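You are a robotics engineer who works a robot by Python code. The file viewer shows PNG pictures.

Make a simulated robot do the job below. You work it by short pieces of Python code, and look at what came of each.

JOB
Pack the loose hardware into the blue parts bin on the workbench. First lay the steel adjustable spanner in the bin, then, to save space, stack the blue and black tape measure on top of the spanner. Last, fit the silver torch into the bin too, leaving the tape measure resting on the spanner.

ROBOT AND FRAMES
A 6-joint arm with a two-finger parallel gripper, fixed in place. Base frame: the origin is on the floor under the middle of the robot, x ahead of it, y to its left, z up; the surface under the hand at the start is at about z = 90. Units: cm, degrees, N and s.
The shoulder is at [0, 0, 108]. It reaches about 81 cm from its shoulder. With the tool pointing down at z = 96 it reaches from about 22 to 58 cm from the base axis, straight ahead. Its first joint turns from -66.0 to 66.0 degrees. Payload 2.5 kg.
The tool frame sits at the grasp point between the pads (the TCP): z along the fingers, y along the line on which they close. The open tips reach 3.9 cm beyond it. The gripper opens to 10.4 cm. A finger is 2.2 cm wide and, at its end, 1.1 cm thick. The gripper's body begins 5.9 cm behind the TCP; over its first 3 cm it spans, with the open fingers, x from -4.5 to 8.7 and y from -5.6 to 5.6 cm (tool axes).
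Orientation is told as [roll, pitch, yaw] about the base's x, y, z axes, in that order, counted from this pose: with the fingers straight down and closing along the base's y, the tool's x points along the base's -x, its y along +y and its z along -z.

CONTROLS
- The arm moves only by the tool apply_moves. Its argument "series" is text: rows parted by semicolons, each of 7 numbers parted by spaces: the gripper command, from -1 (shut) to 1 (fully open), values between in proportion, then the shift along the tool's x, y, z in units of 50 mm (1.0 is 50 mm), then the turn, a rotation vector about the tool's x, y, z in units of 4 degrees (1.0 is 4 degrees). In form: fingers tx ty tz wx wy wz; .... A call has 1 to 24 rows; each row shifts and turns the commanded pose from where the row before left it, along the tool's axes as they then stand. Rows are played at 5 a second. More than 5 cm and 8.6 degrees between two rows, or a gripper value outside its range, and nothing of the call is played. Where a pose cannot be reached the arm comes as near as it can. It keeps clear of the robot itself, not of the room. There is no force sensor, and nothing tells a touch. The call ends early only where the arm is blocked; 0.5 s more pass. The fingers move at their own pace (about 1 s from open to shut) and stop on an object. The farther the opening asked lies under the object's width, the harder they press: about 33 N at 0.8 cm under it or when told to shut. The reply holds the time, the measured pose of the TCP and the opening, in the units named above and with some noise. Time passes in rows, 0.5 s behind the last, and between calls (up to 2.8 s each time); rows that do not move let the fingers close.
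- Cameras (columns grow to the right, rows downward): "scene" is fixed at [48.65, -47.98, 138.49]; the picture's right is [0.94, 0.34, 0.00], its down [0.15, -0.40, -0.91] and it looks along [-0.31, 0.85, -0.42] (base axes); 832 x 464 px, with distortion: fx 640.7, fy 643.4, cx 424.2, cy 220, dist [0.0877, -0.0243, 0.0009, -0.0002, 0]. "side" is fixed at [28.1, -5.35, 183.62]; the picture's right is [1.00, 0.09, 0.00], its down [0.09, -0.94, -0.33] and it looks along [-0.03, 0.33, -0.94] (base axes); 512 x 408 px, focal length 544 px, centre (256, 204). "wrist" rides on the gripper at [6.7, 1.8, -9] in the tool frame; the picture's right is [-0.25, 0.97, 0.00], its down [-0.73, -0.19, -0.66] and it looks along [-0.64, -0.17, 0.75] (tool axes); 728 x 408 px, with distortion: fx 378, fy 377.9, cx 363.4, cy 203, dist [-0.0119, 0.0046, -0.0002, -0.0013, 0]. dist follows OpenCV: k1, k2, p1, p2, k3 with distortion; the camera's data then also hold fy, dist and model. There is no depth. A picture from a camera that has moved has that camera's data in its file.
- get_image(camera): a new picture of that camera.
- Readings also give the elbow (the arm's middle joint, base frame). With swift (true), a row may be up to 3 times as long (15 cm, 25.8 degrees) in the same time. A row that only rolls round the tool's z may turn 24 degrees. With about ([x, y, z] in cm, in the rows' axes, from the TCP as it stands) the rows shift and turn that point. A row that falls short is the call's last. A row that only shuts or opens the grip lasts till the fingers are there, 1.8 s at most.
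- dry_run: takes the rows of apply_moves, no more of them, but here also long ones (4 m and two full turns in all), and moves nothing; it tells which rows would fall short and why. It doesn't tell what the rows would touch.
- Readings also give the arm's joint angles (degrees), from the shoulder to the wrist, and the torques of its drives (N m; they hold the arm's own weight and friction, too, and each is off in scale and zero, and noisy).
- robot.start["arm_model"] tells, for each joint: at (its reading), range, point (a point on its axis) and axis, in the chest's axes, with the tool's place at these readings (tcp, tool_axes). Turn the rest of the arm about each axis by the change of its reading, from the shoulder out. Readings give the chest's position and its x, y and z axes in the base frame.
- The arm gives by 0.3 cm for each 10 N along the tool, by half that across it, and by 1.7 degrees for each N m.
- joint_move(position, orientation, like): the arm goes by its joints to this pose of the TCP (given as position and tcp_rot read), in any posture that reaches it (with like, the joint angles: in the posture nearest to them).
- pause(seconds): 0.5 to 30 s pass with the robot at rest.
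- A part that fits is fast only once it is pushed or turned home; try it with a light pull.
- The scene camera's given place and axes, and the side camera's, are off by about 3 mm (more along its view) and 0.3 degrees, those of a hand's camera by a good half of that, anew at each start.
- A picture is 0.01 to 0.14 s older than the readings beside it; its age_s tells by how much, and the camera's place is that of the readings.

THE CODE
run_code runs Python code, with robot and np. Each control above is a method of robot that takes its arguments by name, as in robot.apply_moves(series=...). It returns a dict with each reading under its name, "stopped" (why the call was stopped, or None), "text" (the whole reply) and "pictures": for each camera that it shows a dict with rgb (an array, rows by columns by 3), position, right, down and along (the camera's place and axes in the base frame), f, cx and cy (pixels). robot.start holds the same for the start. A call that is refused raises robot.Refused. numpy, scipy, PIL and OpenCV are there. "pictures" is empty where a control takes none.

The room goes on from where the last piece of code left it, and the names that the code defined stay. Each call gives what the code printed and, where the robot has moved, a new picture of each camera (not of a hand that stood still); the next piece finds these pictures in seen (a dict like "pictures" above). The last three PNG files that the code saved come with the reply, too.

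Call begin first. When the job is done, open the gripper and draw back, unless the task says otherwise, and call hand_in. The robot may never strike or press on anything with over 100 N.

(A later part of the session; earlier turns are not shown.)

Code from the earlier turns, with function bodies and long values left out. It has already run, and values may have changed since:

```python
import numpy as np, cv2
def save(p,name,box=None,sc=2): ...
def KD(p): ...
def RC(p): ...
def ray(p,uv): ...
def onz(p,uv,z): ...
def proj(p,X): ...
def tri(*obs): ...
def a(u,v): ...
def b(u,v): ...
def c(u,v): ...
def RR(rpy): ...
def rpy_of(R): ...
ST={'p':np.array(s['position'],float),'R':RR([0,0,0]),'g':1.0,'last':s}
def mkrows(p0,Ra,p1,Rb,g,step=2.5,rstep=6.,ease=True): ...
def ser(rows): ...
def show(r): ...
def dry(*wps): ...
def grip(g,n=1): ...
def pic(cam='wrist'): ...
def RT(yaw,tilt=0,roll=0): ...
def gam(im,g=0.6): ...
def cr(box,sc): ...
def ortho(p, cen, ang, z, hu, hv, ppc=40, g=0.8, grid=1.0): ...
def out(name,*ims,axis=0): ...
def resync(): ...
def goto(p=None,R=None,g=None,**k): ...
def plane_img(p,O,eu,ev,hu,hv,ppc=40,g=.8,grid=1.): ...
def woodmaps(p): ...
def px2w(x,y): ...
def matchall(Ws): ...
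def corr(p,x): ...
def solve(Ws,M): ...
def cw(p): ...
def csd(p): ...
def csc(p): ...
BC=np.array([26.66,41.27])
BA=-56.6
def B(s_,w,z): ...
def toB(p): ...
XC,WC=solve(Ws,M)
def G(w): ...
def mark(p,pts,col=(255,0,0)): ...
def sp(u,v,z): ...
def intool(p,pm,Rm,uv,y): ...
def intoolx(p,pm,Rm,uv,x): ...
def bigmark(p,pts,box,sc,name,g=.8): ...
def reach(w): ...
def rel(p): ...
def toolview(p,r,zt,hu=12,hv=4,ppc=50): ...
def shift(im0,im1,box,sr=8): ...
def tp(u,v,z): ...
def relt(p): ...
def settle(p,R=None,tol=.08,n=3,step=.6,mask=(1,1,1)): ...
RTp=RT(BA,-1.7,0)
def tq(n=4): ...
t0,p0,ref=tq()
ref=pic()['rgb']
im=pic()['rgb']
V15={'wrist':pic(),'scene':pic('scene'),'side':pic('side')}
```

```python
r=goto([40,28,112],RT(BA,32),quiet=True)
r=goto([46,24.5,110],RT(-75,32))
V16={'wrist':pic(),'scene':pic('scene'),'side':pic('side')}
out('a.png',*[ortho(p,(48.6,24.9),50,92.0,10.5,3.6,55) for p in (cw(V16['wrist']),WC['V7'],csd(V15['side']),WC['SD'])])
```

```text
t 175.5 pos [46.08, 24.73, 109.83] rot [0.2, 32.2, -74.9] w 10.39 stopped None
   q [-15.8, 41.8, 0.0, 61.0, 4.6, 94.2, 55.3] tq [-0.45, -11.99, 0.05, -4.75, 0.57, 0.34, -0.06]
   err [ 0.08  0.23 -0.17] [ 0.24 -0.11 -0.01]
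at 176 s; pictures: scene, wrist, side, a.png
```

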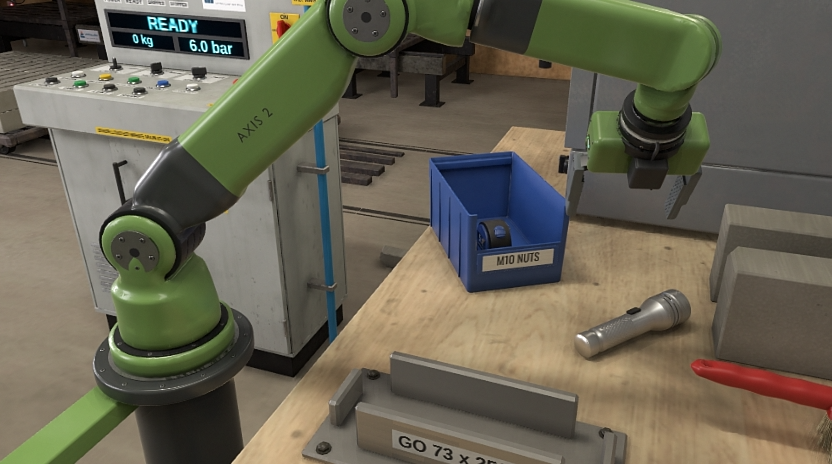

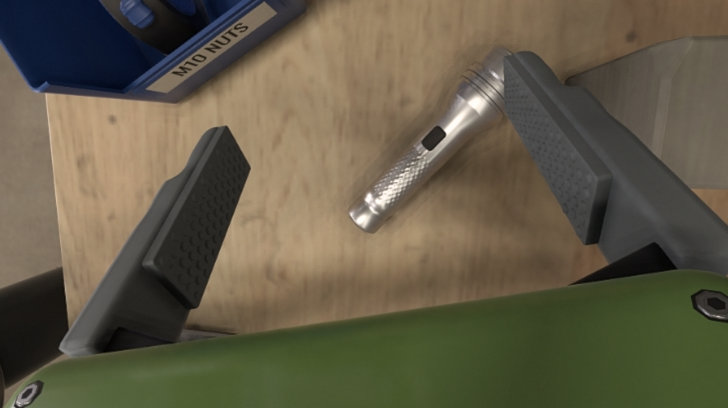

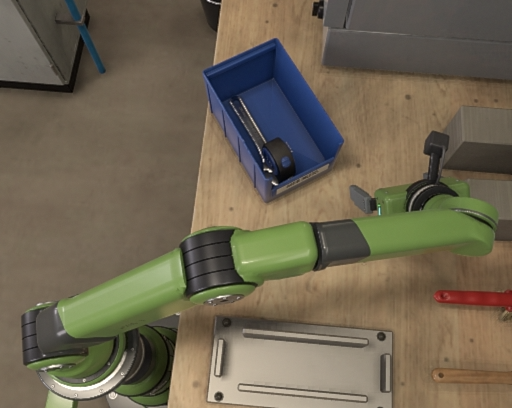

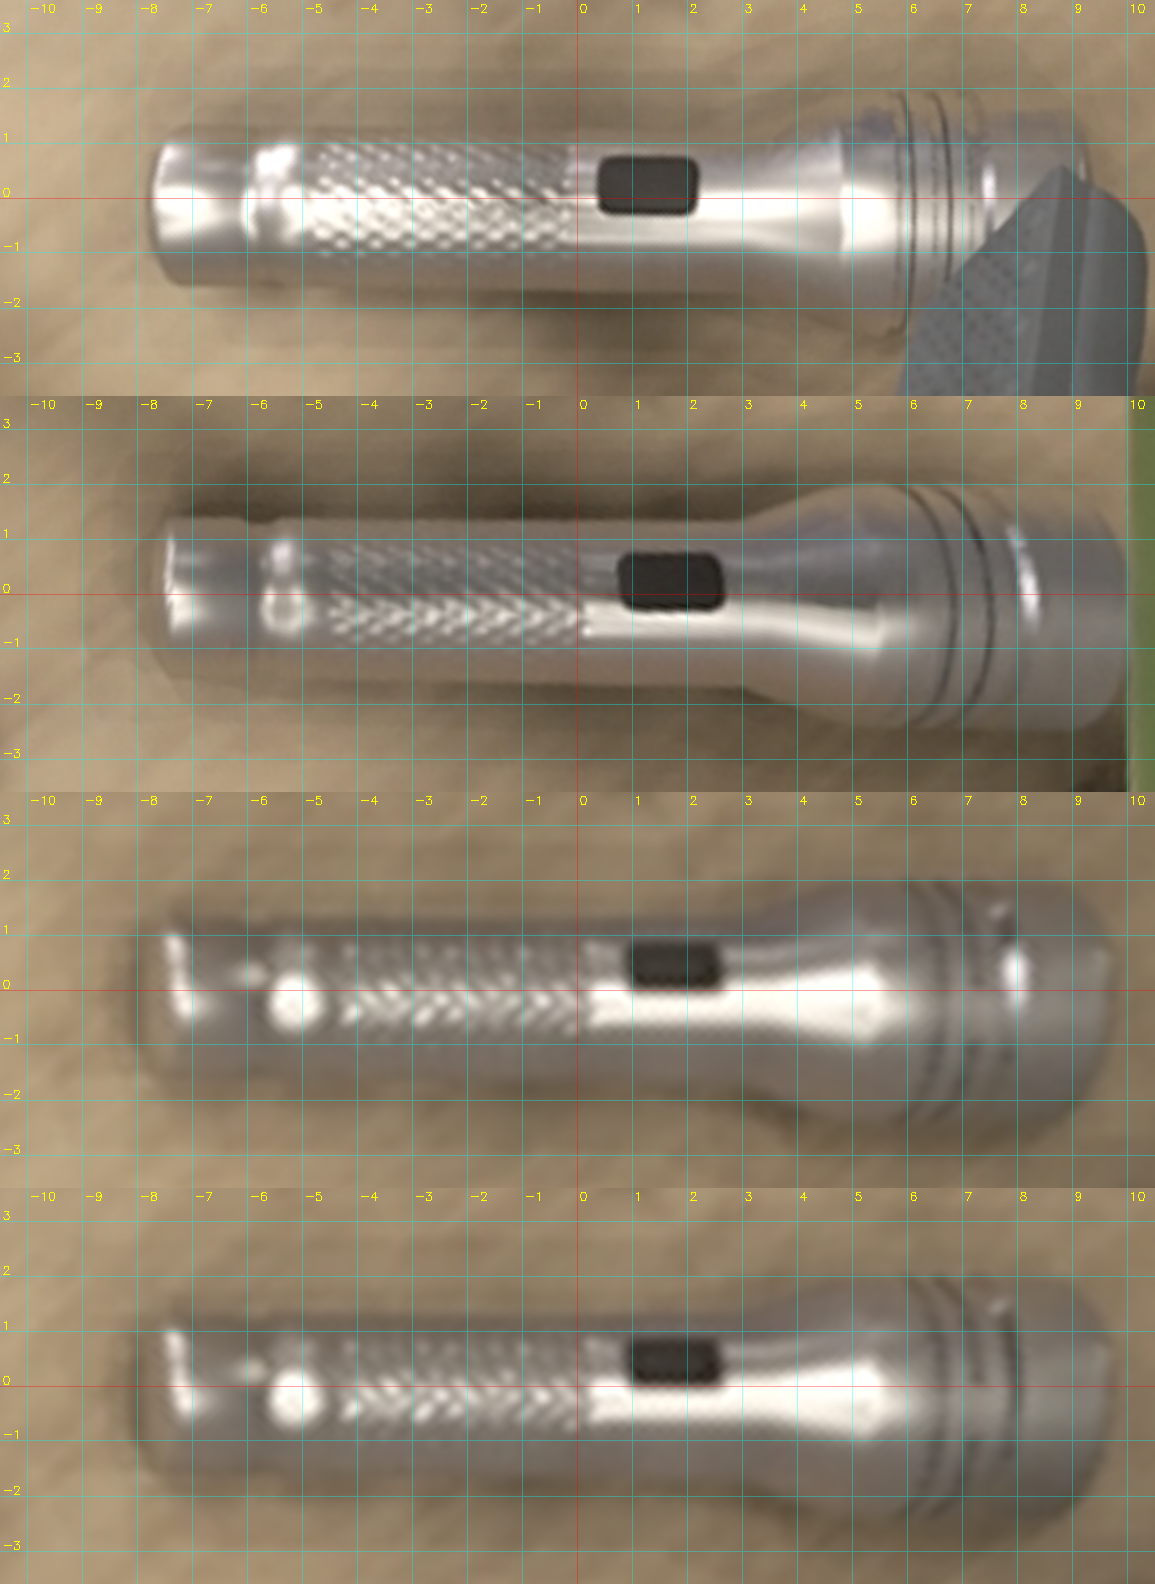

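```python
OA=49.7;ou=np.array([np.cos(np.radians(OA)),np.sin(np.radians(OA)),0]);ov=np.array([-ou[1],ou[0],0])
OC=(np.array([48.6,24.9,0])-0.19*ov)[:2]
def op(u,v,z): return np.r_[OC,z]+u*ou+v*ov
def relo(p): d=np.array(p)-np.r_[OC,0];return np.array([d@ou,d@ov,d[2]]).round(2)
np.set_printoptions(suppress=True)
print(onz(WC['SD'],(441,232),89.95),onz(WC['SD'],(441,188),89.95))
RO=RT(125.6,0,15)
dry((op(-.7,-.2,108),RT(0,0)),(op(-.7,-.2,108),RT(OA,0)),(op(-.7,-.2,93.7),RT(OA,0)),(op(-.7,-.2,110),RT(OA,0)),(B(0,2.3,110),RT(125.6,0,0)),(B(0,2.3,110),RO),(B(0,2.3,94),RO))
```

```text
[58.84996195 25.30093891 89.95      ] [59.05053017 33.82751672 89.95      ]
every row is in reach
at 176 s; pictures: scene, wrist, side
```

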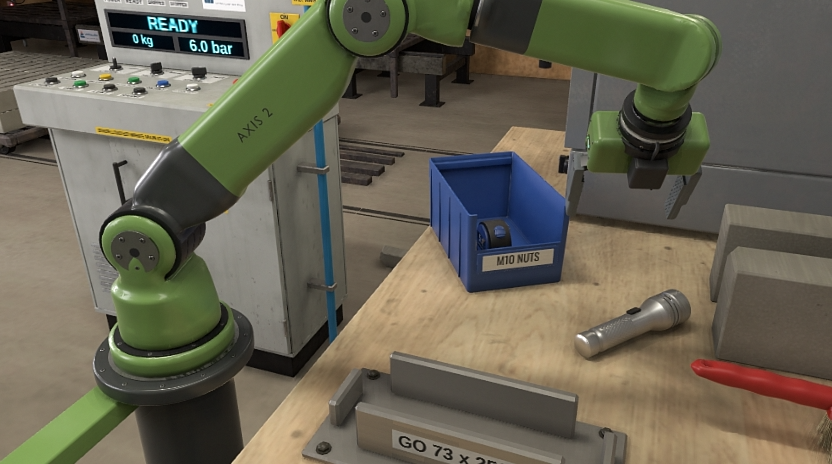

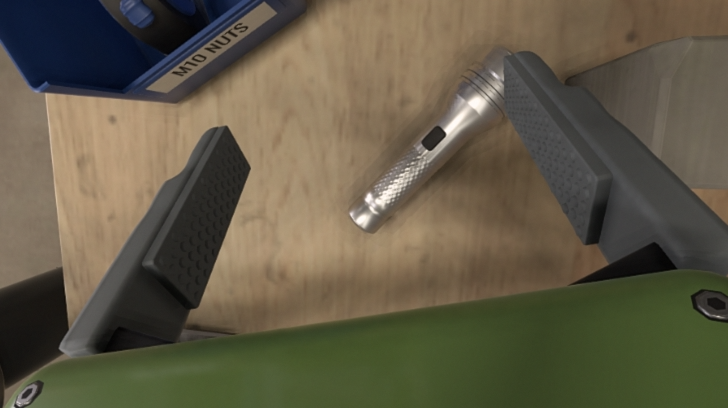

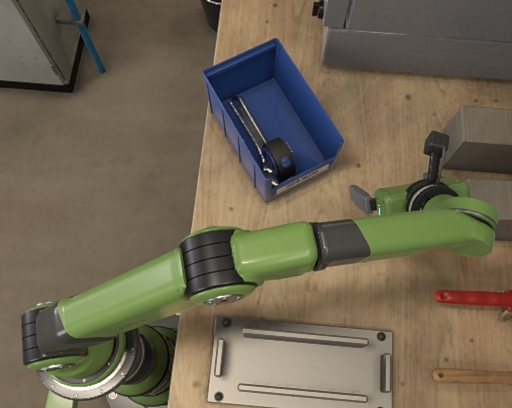

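```python
r=goto(op(-.7,-.3,110),RT(-20,0),g=G(5.5),quiet=True)
r=goto(op(-.7,-.3,108),RT(OA,0),quiet=True)
r=goto(op(-.7,-.3,98.5),step=1.5);print(relo(r['position']))
out('a.png',ortho(cw(pic()),OC,OA,91.9,10.5,4.5,55))
```

```text
t 184.3 pos [48.52, 24.23, 98.52] rot [0.0, 0.0, 49.7] w 5.52 stopped None
   q [-26.5, 52.8, 0.0, 56.8, -24.0, 83.6, -47.2] tq [-0.39, -13.06, 0.08, -4.21, 0.07, -0.09, -0.01]
   err [-0.    0.18  0.02] [0. 0. 0.]
[-0.56 -0.18 98.52]
at 184 s; pictures: scene, wrist, side, a.png
```

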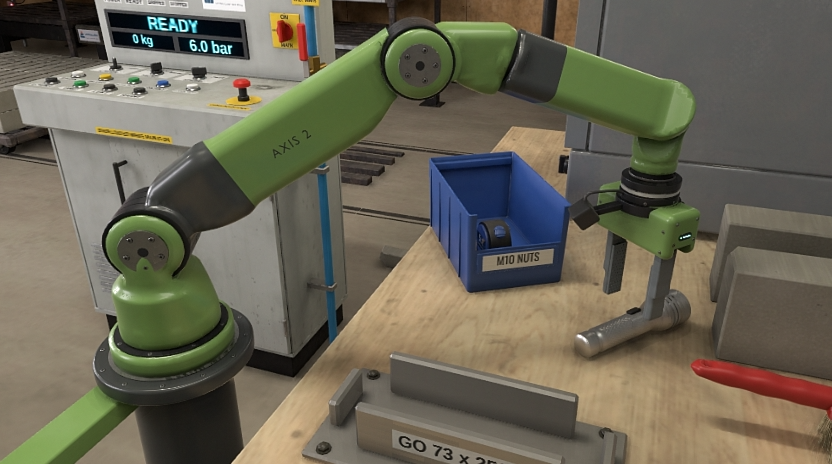

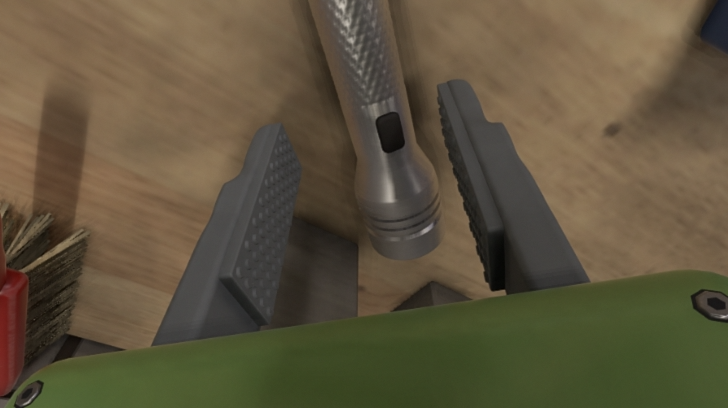

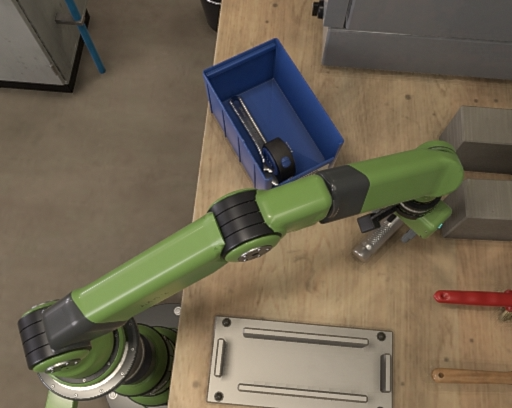

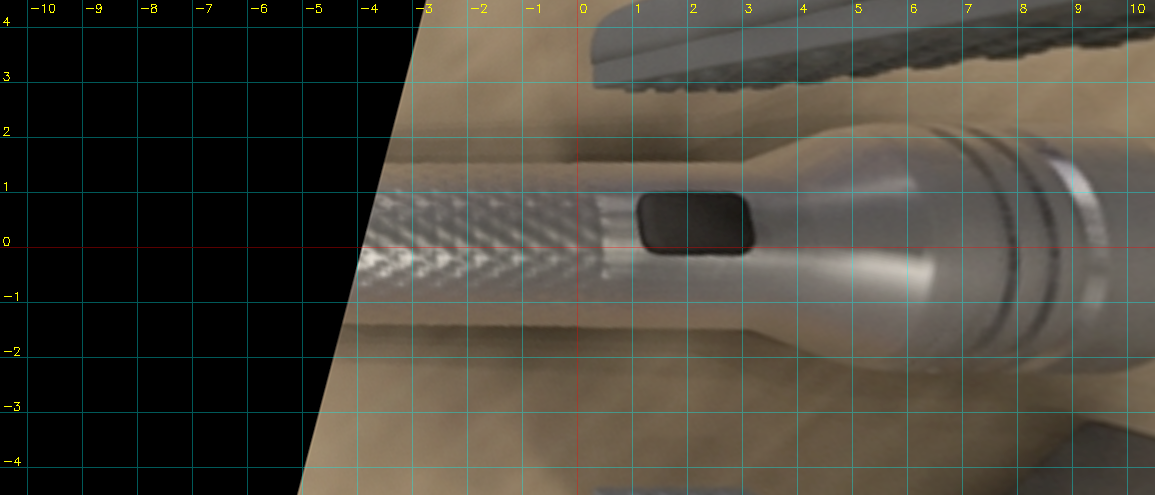

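```python
r=goto(op(-.85,-.3,94.5),step=1,quiet=True)
r=settle(op(-.75,-.15,93.65),tol=.12);print(relo(r['position']))
r=grip(G(3.5),2)
GO={'w0':cw(pic())}
r=grip(G(2.9),2)
r=grip(G(2.0),3);print(relo(r['position']))
GO.update(r=r,w=cw(pic()))
save(gam(pic('scene')['rgb'],.8),'b.png',(560,230,720,380),6)
r=goto(ST['p']+[0,0,3],step=.7)
GO.update(r1=r,w1=cw(pic()))
out('a.png',gam(GO['w0']['rgb']),gam(GO['w']['rgb']),gam(GO['w1']['rgb']))
```

```text
t 187.6 pos [48.49, 24.21, 93.62] rot [0.0, 0.0, 49.7] w 5.52 stopped None
   q [-26.6, 56.2, 0.0, 60.4, -20.9, 74.8, -44.0] tq [-0.34, -13.15, 0.02, -4.56, 0.02, -0.07, -0.04]
[-0.6  -0.17 93.62]
t 188.6 pos [48.5, 24.21, 93.62] rot [0.0, 0.0, 49.7] w 3.51 stopped None
   q [-26.6, 56.2, 0.0, 60.4, -20.9, 74.8, -44.0] tq [-0.46, -13.58, 0.04, -4.29, -0.01, 0.01, -0.06]
t 189.4 pos [48.5, 24.21, 93.61] rot [0.0, 0.0, 49.7] w 3.0 stopped None
   q [-26.6, 56.2, 0.0, 60.4, -20.9, 74.7, -44.1] tq [-0.39, -13.62, 0.06, -4.28, 0.01, 0.01, -0.03]
t 190.6 pos [48.5, 24.21, 93.6] rot [0.0, 0.0, 49.7] w 3.0 stopped None
   q [-26.6, 56.2, 0.0, 60.4, -20.9, 74.7, -44.1] tq [-0.37, -13.76, 0.01, -4.41, 0.0, -0.01, -0.03]
[-0.59 -0.18 93.6 ]
t 192.6 pos [48.42, 24.25, 96.56] rot [-0.1, -0.3, 49.7] w 3.0 stopped None
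   q [-26.7, 53.5, 0.0, 59.6, -22.4, 78.7, -45.3] tq [-0.26, -14.45, 0.07, -5.23, -0.05, 0.04, -0.09]
   err [ 0.05  0.14 -0.09] [ 0.16 -0.27 -0.  ]
at 193 s; pictures: scene, wrist, side, b.png, a.png
```

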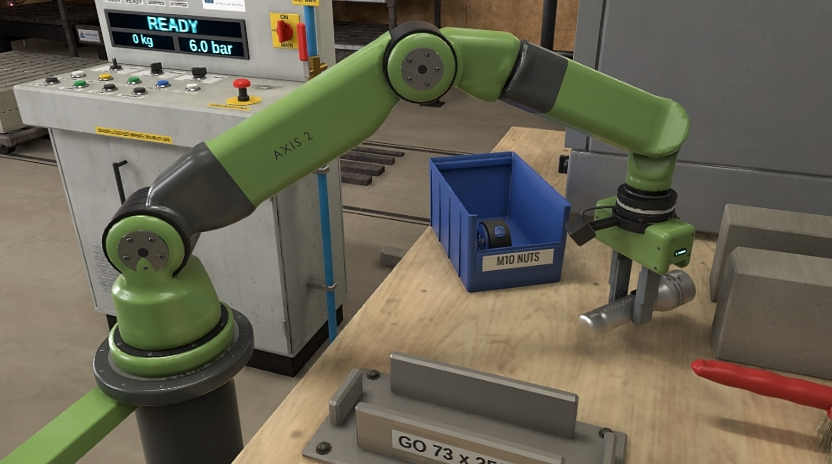

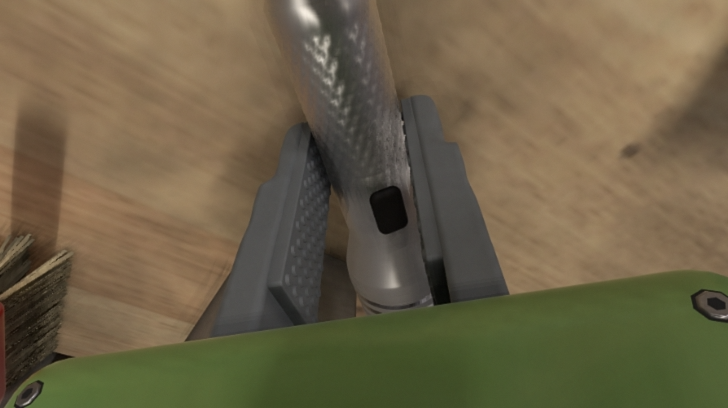

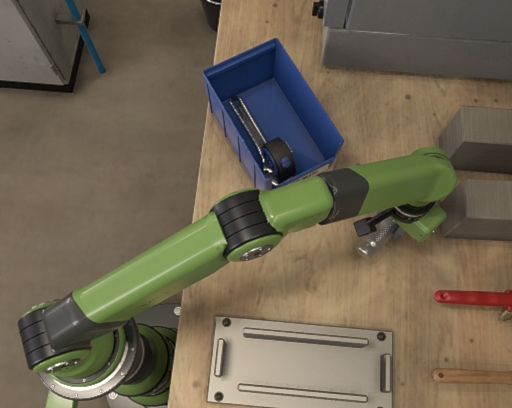

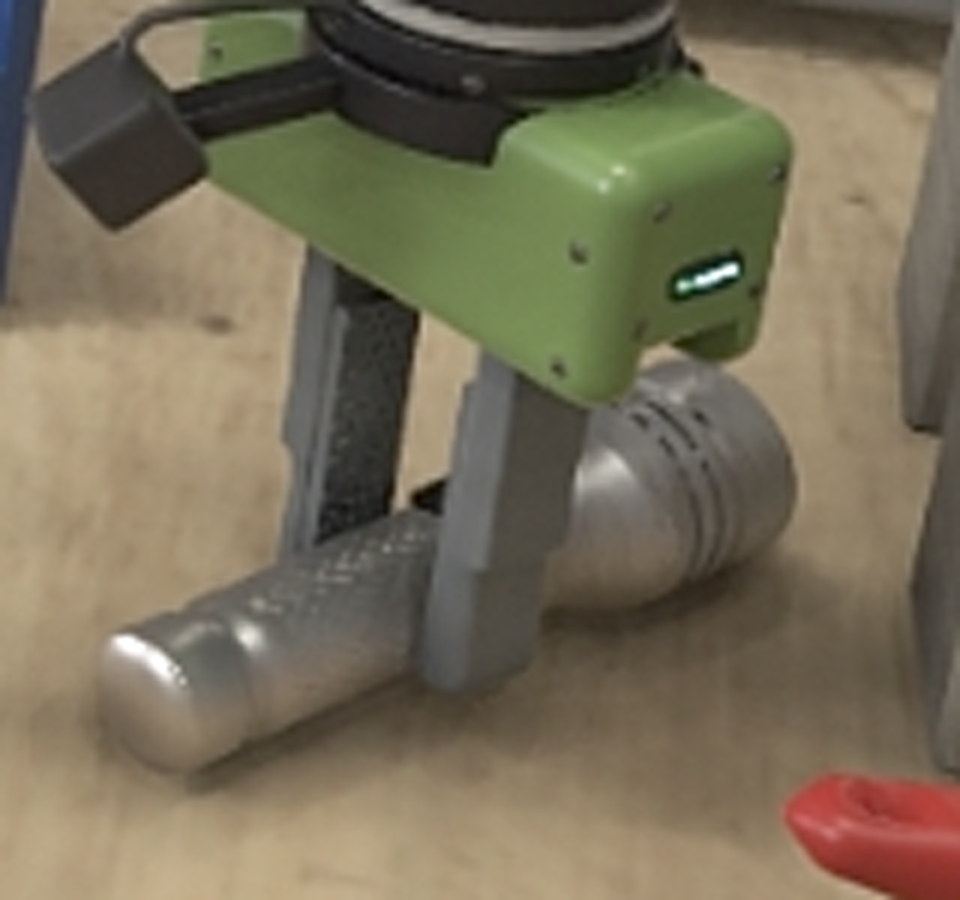

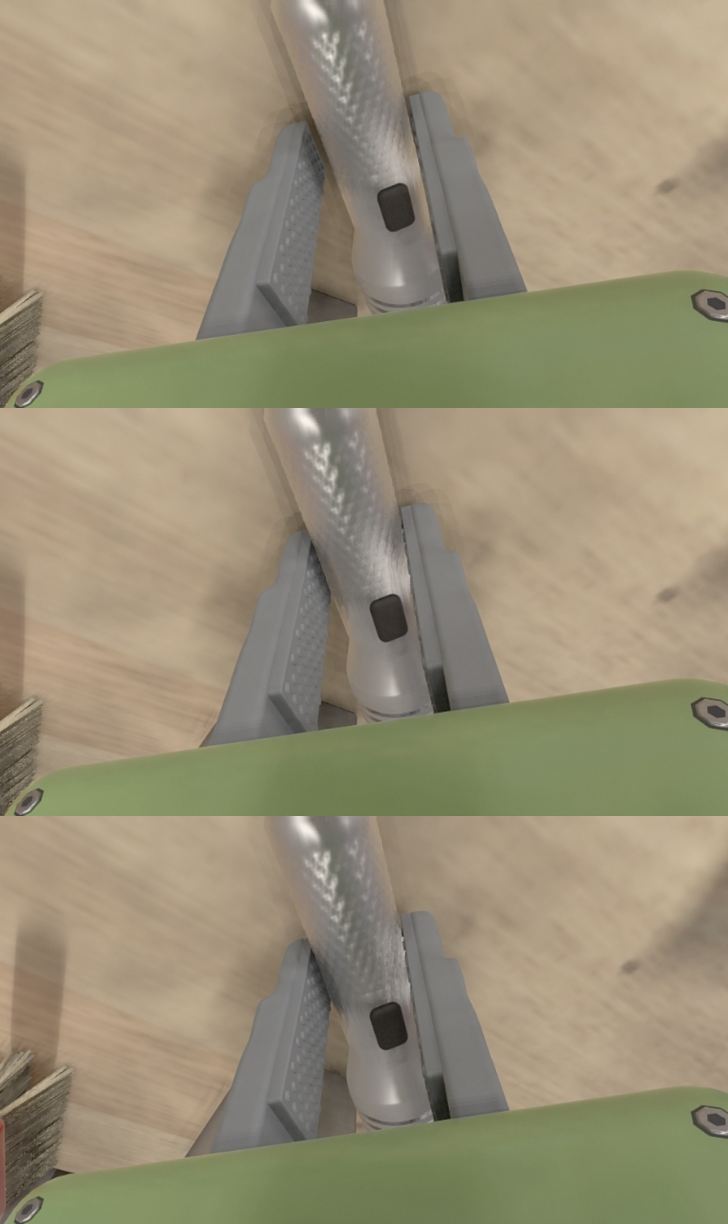

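```python
r=goto(ST['p']+[0,0,14],step=1.5,quiet=True)
r=goto([38,30,111],RT(90,0),step=1.5,rstep=4,quiet=True)
r=goto(B(0.3,2.0,110),RT(125.6,0,0),step=1.5,rstep=4,quiet=True)
r=goto(B(0.3,2.0,108),RO,step=1.0,rstep=3);print(toB(r['position']))
H2={'r':r,'w':cw(pic()),'sc':csc(pic('scene')),'sd':csd(pic('side'))}
print(shift(GO['w1']['rgb'],H2['w']['rgb'],(365,180,412,240)))
out('a.png',*[toolview(H2[k],r,1.75) for k in('w','sc','sd')])
out('b.png',np.concatenate([ortho(H2['w'],BC,BA,z,13,9,35,.6) for z in (102.35,90.35)],1))
```

```text
t 203.6 pos [28.68, 42.3, 107.95] rot [-15.0, 0.1, 125.5] w 3.0 stopped None
   q [-58.3, 31.8, 0.0, 78.0, -25.2, 66.4, -82.2] tq [-0.66, -12.6, 0.04, -5.14, -0.21, -0.43, -0.02]
   err [ 0.19  0.18 -0.05] [-0.08 -0.06 -0.1 ]
[  0.25   2.25 107.95]
(-5.32, 0.99, 0.53)
at 204 s; pictures: scene, wrist, side, a.png, b.png
```

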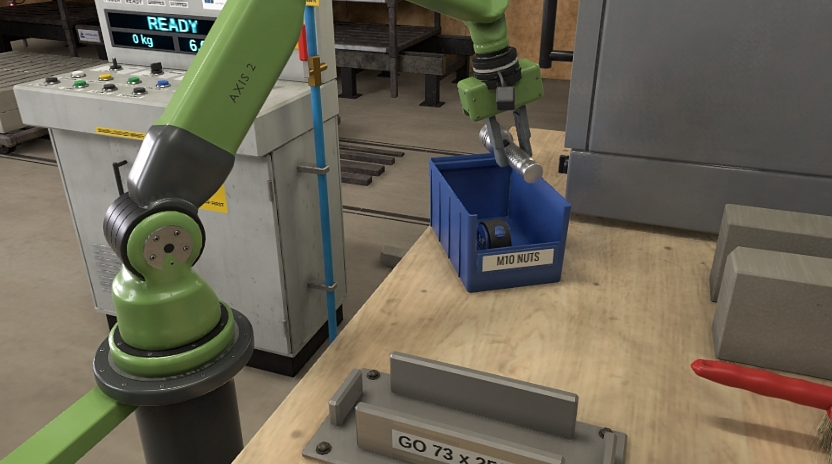

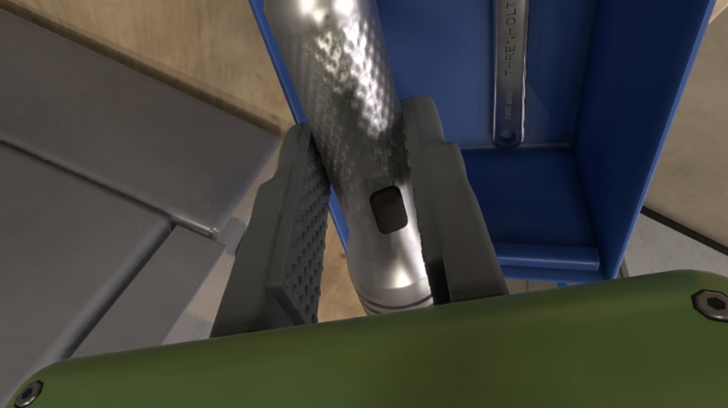

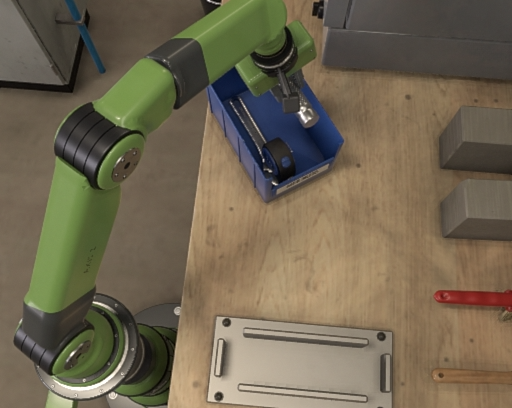

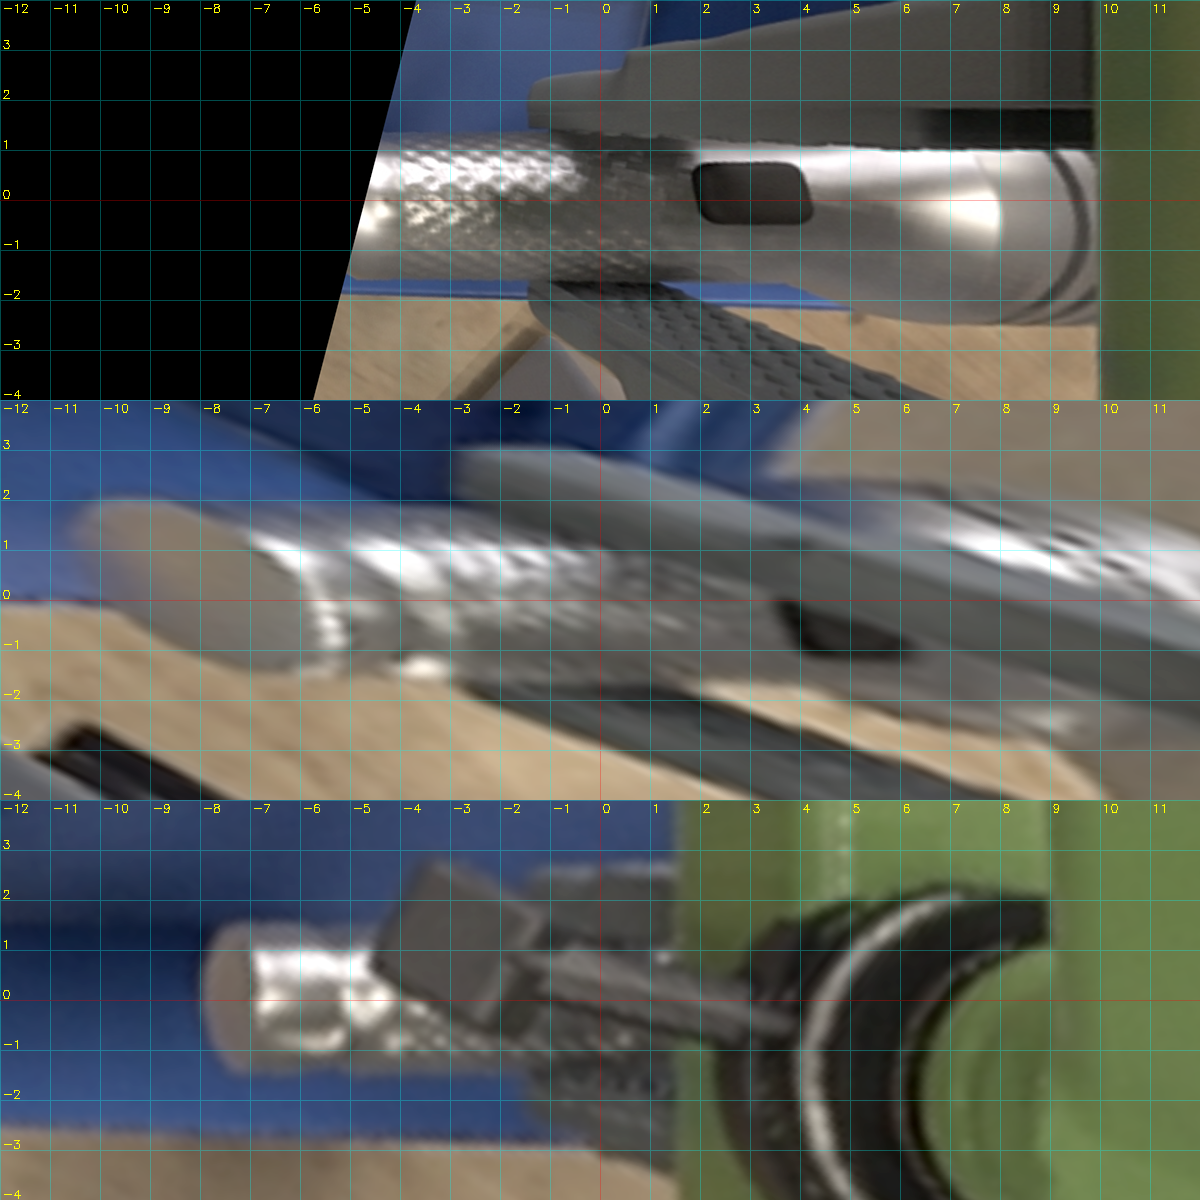

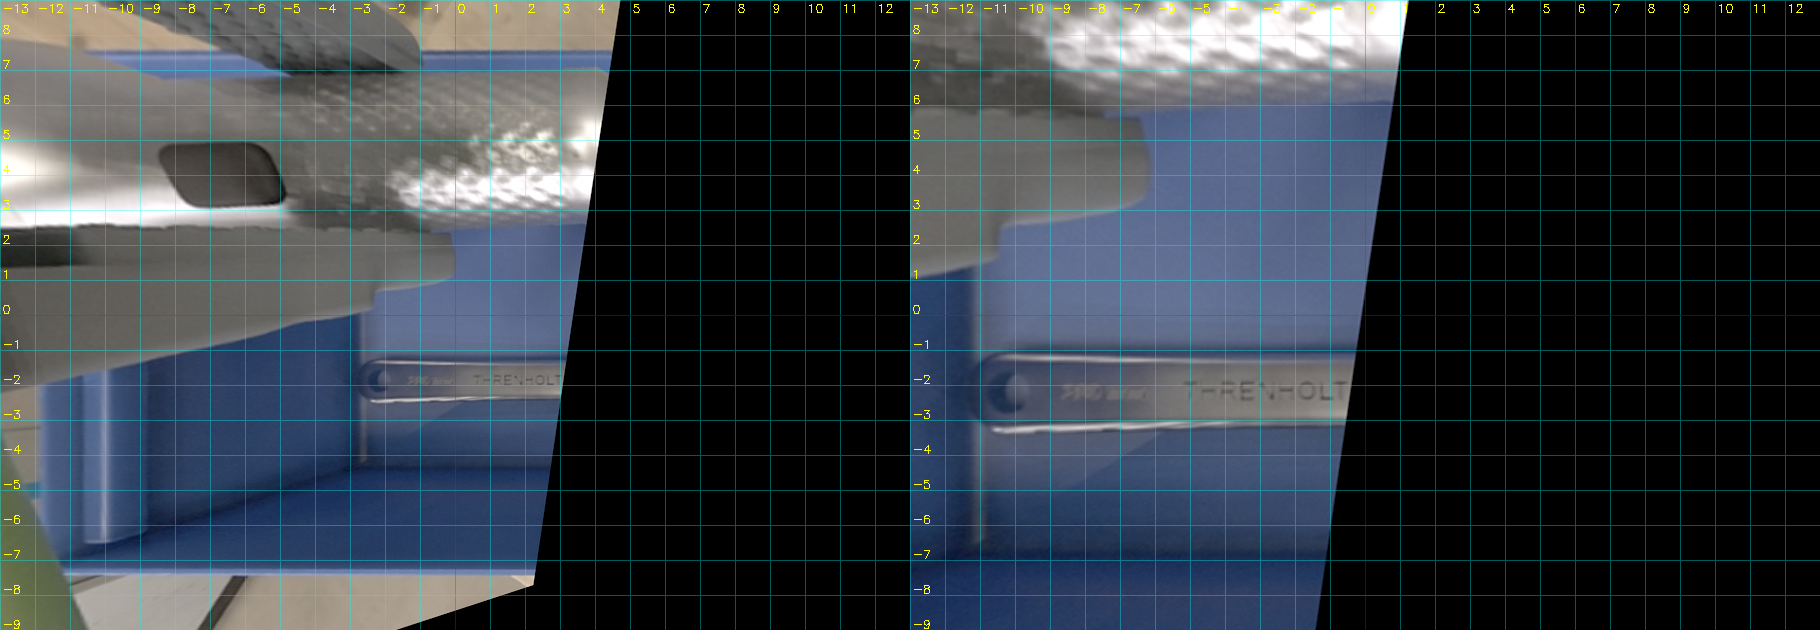

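```python
r=goto(B(1.0,2.05,106.5),RO,step=1.0,quiet=True)
r=goto(B(1.0,2.05,99.3),RO,step=.9);print(toB(r['position']))
r=goto(B(0.2,2.05,98.3),RO,step=.6);print(toB(r['position']))
save(gam(pic('scene')['rgb'],.7),'a.png',(410,90,600,300),5)
save(gam(pic('side')['rgb'],.7),'b.png',(190,20,360,210),5)
```

```text
t 207.6 pos [28.97, 41.62, 99.15] rot [-14.9, 0.1, 125.4] w 3.0 stopped None
   q [-57.5, 37.3, 0.0, 87.9, -21.2, 48.1, -74.9] tq [-0.83, -12.48, 0.01, -4.69, -0.15, -0.43, 0.0]
   err [ 0.05  0.06 -0.15] [-0.14  0.02 -0.2 ]
[ 0.98  2.12 99.15]
t 209.0 pos [28.51, 42.49, 98.21] rot [-14.9, 0.1, 125.4] w 3.0 stopped None
   q [-58.4, 38.7, 0.0, 87.4, -21.4, 47.2, -73.3] tq [-0.64, -12.34, 0.06, -5.05, -0.19, -0.45, -0.01]
   err [ 0.03  0.26 -0.09] [-0.14  0.02 -0.2 ]
[-0.    2.22 98.21]
at 209 s; pictures: scene, wrist, side, a.png, b.png
```

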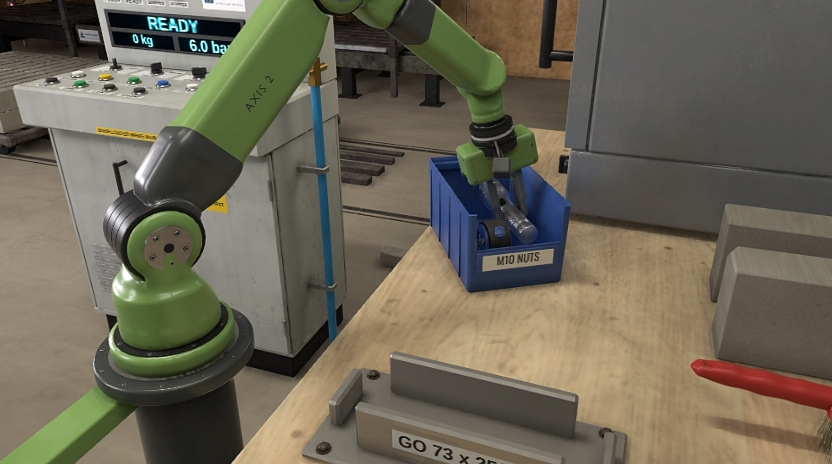

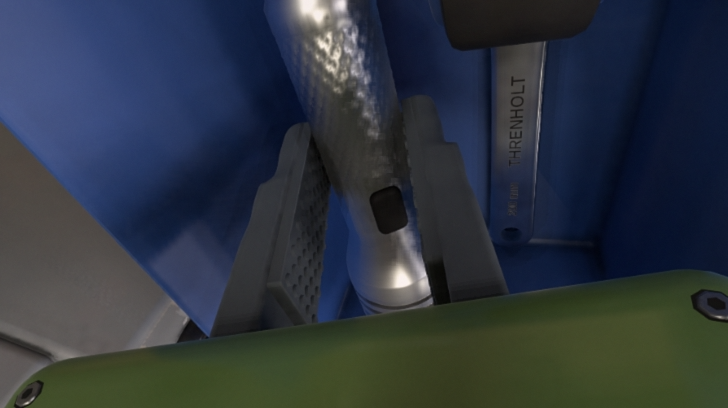

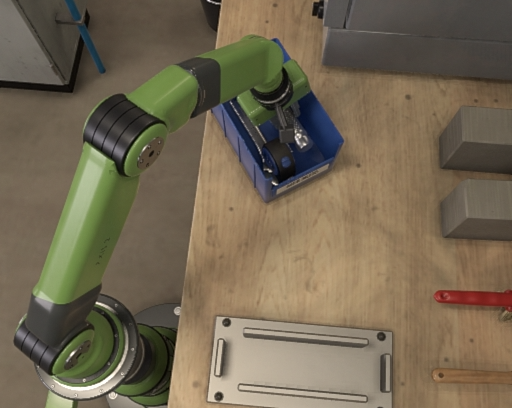

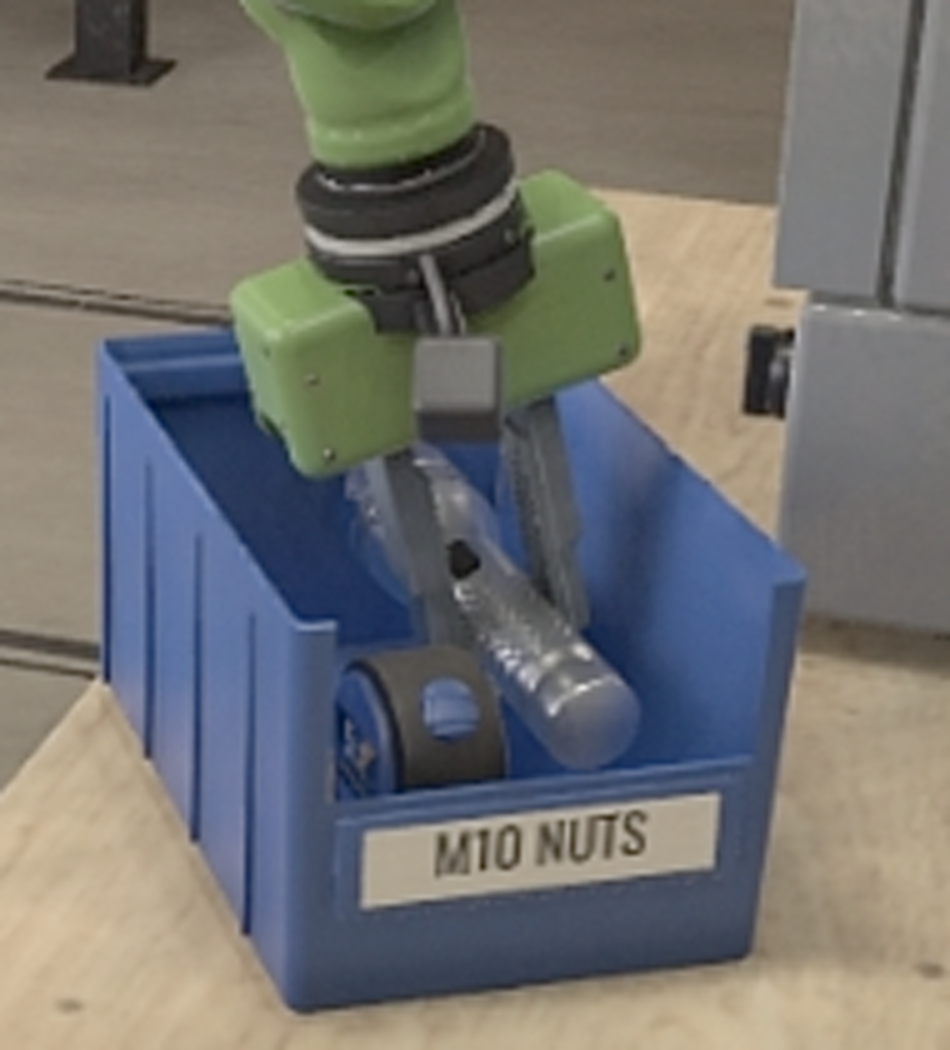

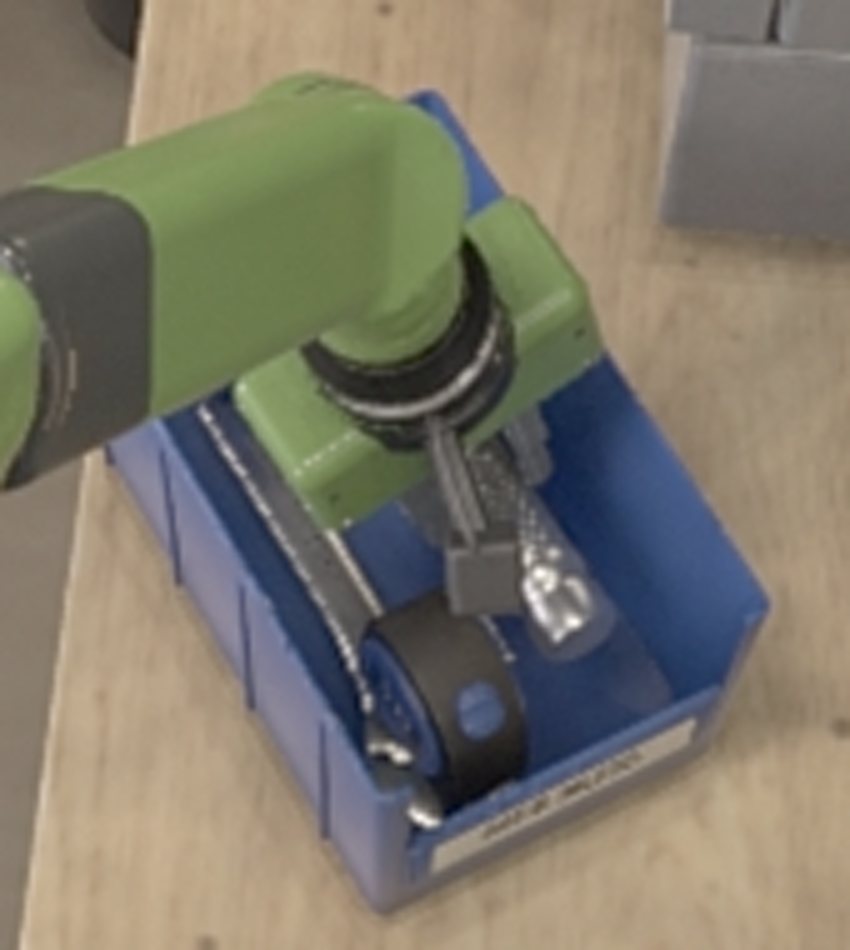

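```python
r=goto(B(0.15,2.05,95.1),RO,step=.6);print(toB(r['position']))
save(gam(pic('scene')['rgb'],.7),'a.png',(410,90,600,300),5)
save(gam(pic('side')['rgb'],.7),'b.png',(190,20,360,210),5)
```

```text
t 211.2 pos [28.63, 42.42, 94.94] rot [-14.9, 0.1, 125.5] w 3.0 stopped None
   q [-58.4, 41.8, 0.0, 89.3, -20.8, 41.4, -70.4] tq [-0.08, -12.47, 0.08, -5.06, -0.1, -0.27, -0.1]
   err [ 0.18  0.15 -0.16] [-0.14  0.02 -0.1 ]
[ 0.12  2.28 94.94]
at 211 s; pictures: scene, wrist, side, a.png, b.png
```

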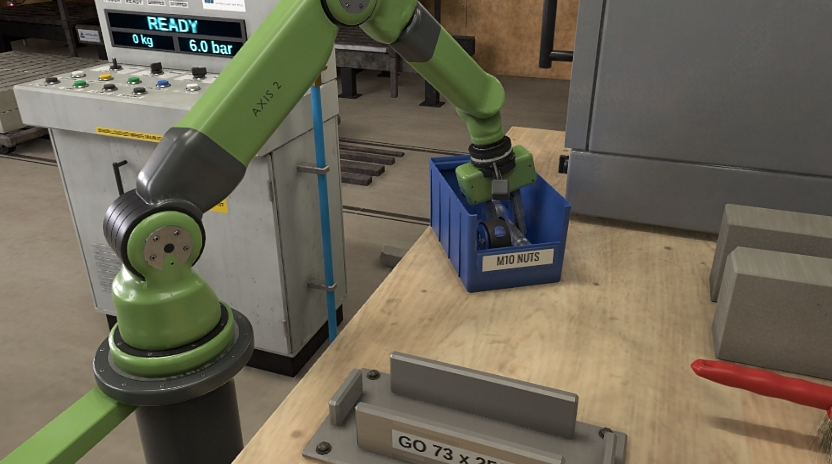

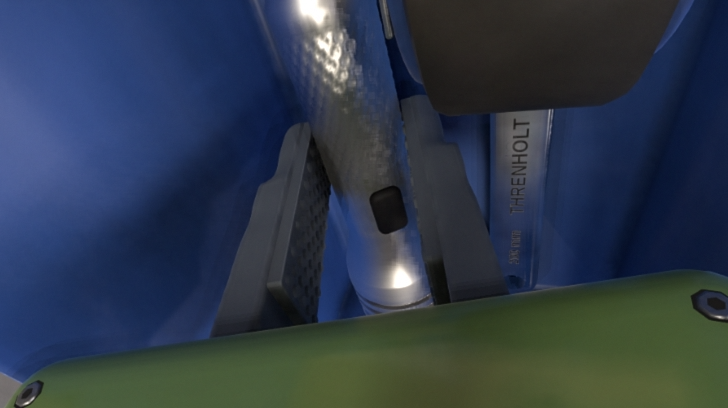

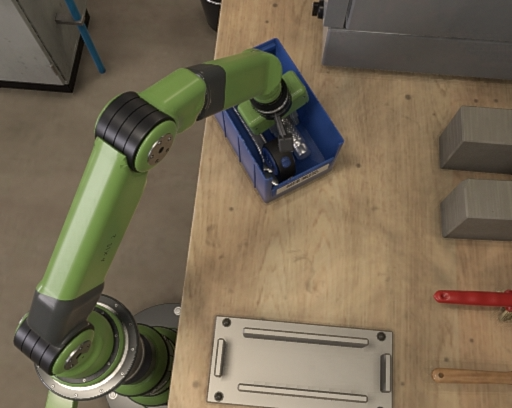

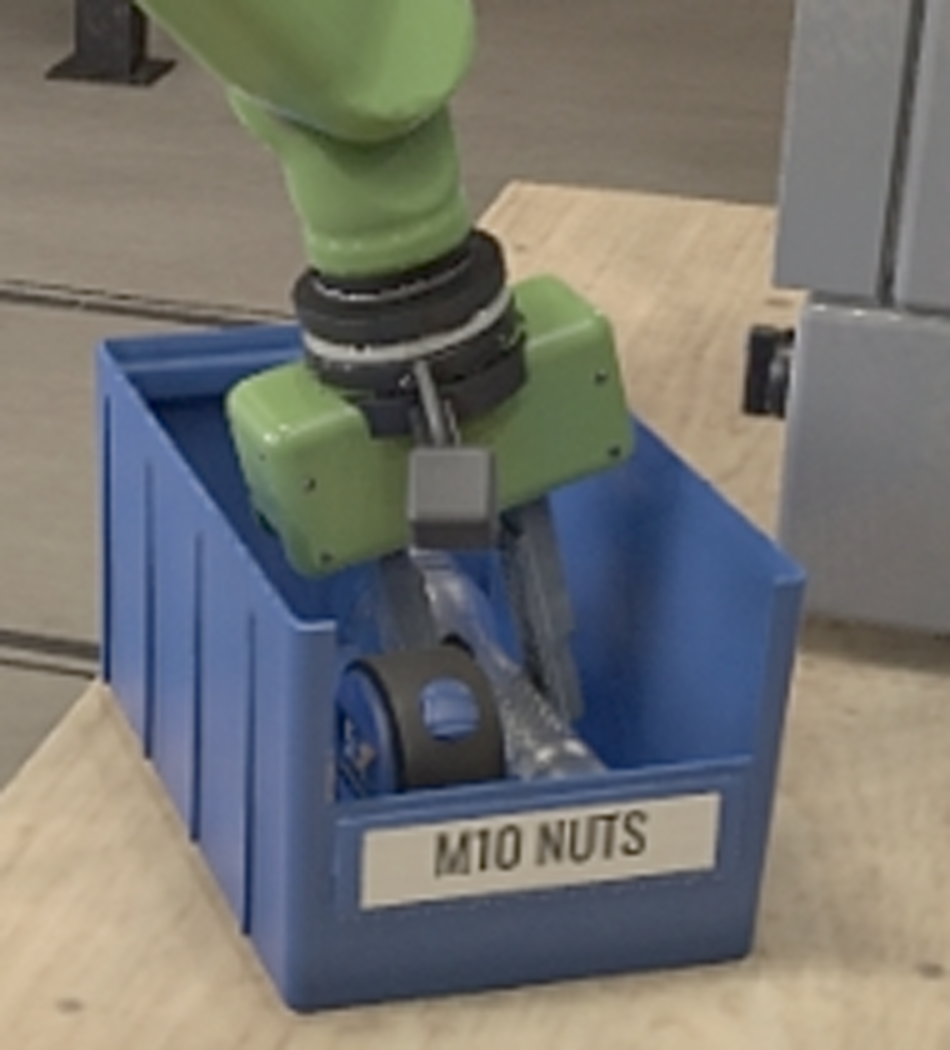

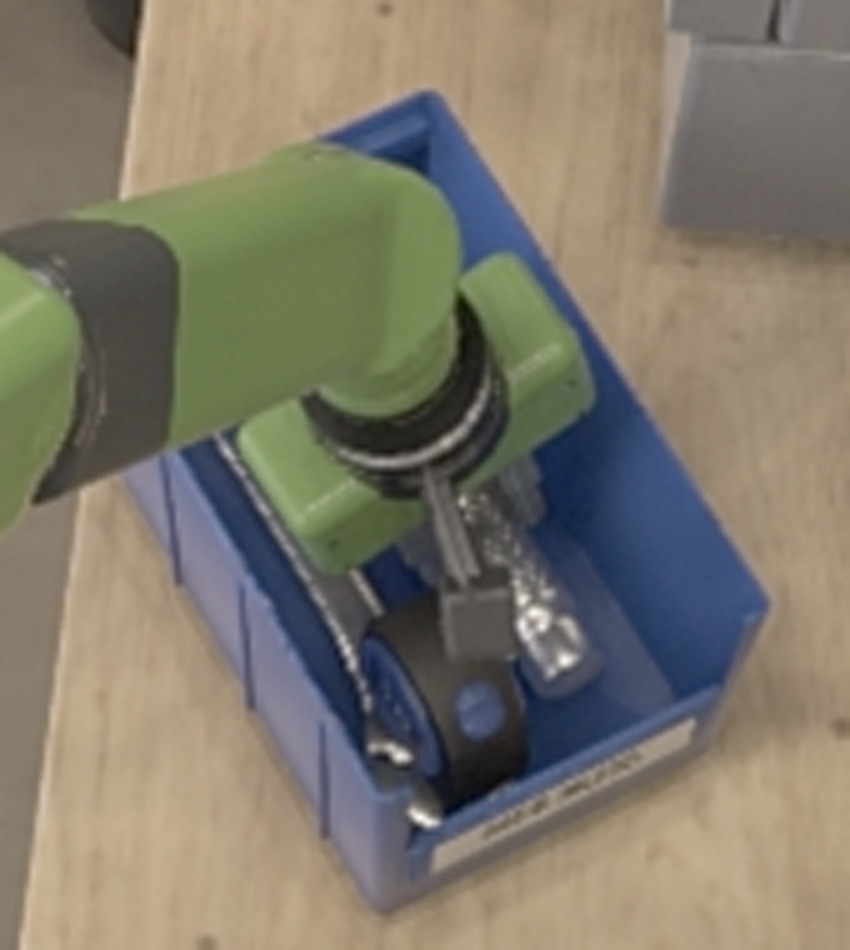

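```python
r=goto(B(0.15,2.05,94.6),RO,step=.5,quiet=True)
t0,p0,ref=tq(3);print(94.6,toB(p0),t0)
for z in (94.35,94.2,94.05,93.9,93.75):
    r=goto(B(0.15,2.05,z),RO,step=.3,quiet=True)
    t,p_,im=tq(3);print(z,toB(p_),t,shift(ref,im,(365,180,412,240)))
    if t[1]-t0[1]>1.1: break
```

```text
94.6 [ 0.22  2.36 94.64] [ -0.38 -12.87   0.06  -4.61  -0.12  -0.35  -0.04]
94.35 [ 0.17  2.16 94.27] [ -0.39 -12.93   0.04  -4.58  -0.11  -0.36  -0.04] (-0.04, -0.01, 1.0)
94.2 [ 0.22  2.25 94.06] [ -0.36 -12.82   0.06  -4.56  -0.12  -0.34  -0.03] (-0.03, 0.06, 0.99)
94.05 [ 0.22  2.26 94.04] [ -0.32 -12.11   0.05  -3.99  -0.16  -0.23  -0.07] (-0.04, 0.03, 1.0)
93.9 [ 0.21  2.28 94.01] [ -0.52 -10.13   0.06  -3.33  -0.16  -0.21  -0.07] (-0.05, 0.09, 1.0)
at 221 s; pictures: scene, wrist, side
```

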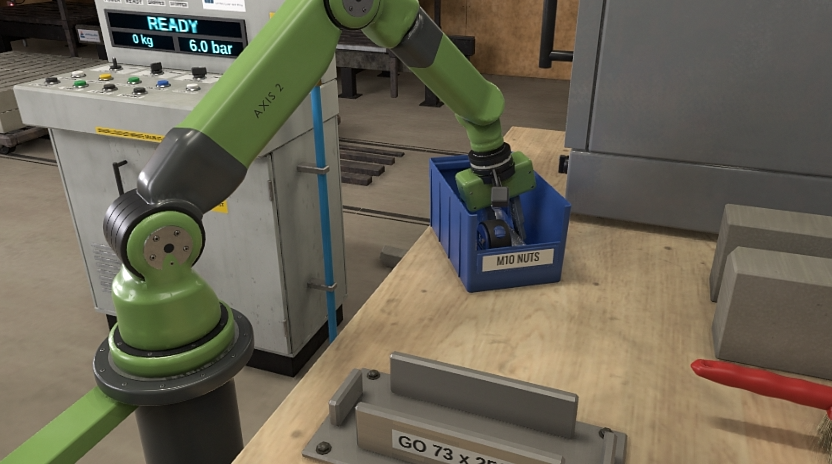

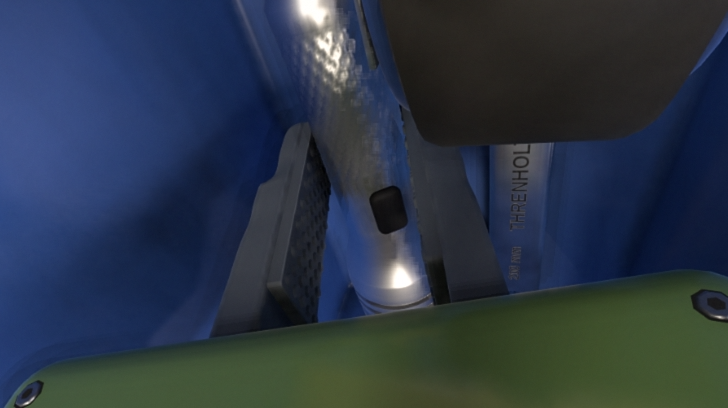

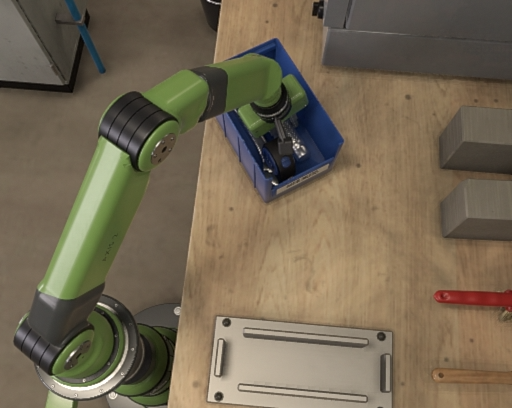

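```python
r=goto(ST['p']+[0,0,.12],step=.3,quiet=True)
ref=pic()['rgb']
r=grip(G(2.75),2)
r=grip(G(3.2),3)
i1=pic()['rgb']
r=grip(G(3.7),3)
robot.pause(seconds=1.5)
im=pic()['rgb']
print(shift(ref,i1,(365,180,412,240)),shift(ref,im,(365,180,412,240)))
out('a.png',gam(ref,.6),gam(i1,.6),gam(im,.6))
```

```text
t 222.0 pos [28.66, 42.34, 94.01] rot [-15.4, -0.1, 125.6] w 3.0 stopped None
   q [-58.4, 42.5, 0.0, 90.4, -20.6, 38.5, -68.9] tq [-0.79, -10.26, 0.03, -3.56, -0.02, -0.08, -0.1]
t 222.8 pos [28.6, 42.36, 93.96] rot [-15.3, 0.1, 125.7] w 3.24 stopped None
   q [-58.5, 42.7, 0.0, 90.3, -20.9, 38.7, -68.6] tq [-0.29, -11.87, -0.09, -3.99, -0.07, -0.22, -0.1]
t 223.8 pos [28.65, 42.3, 93.91] rot [-15.3, 0.1, 125.7] w 3.73 stopped None
   q [-58.4, 42.8, 0.0, 90.1, -20.9, 38.8, -68.8] tq [-0.44, -11.93, -0.07, -3.89, -0.11, -0.25, -0.05]
(-8.0, 4.0, 0.6) (-8.0, 5.0, 0.79)
at 225 s; pictures: scene, wrist, side, a.png
```

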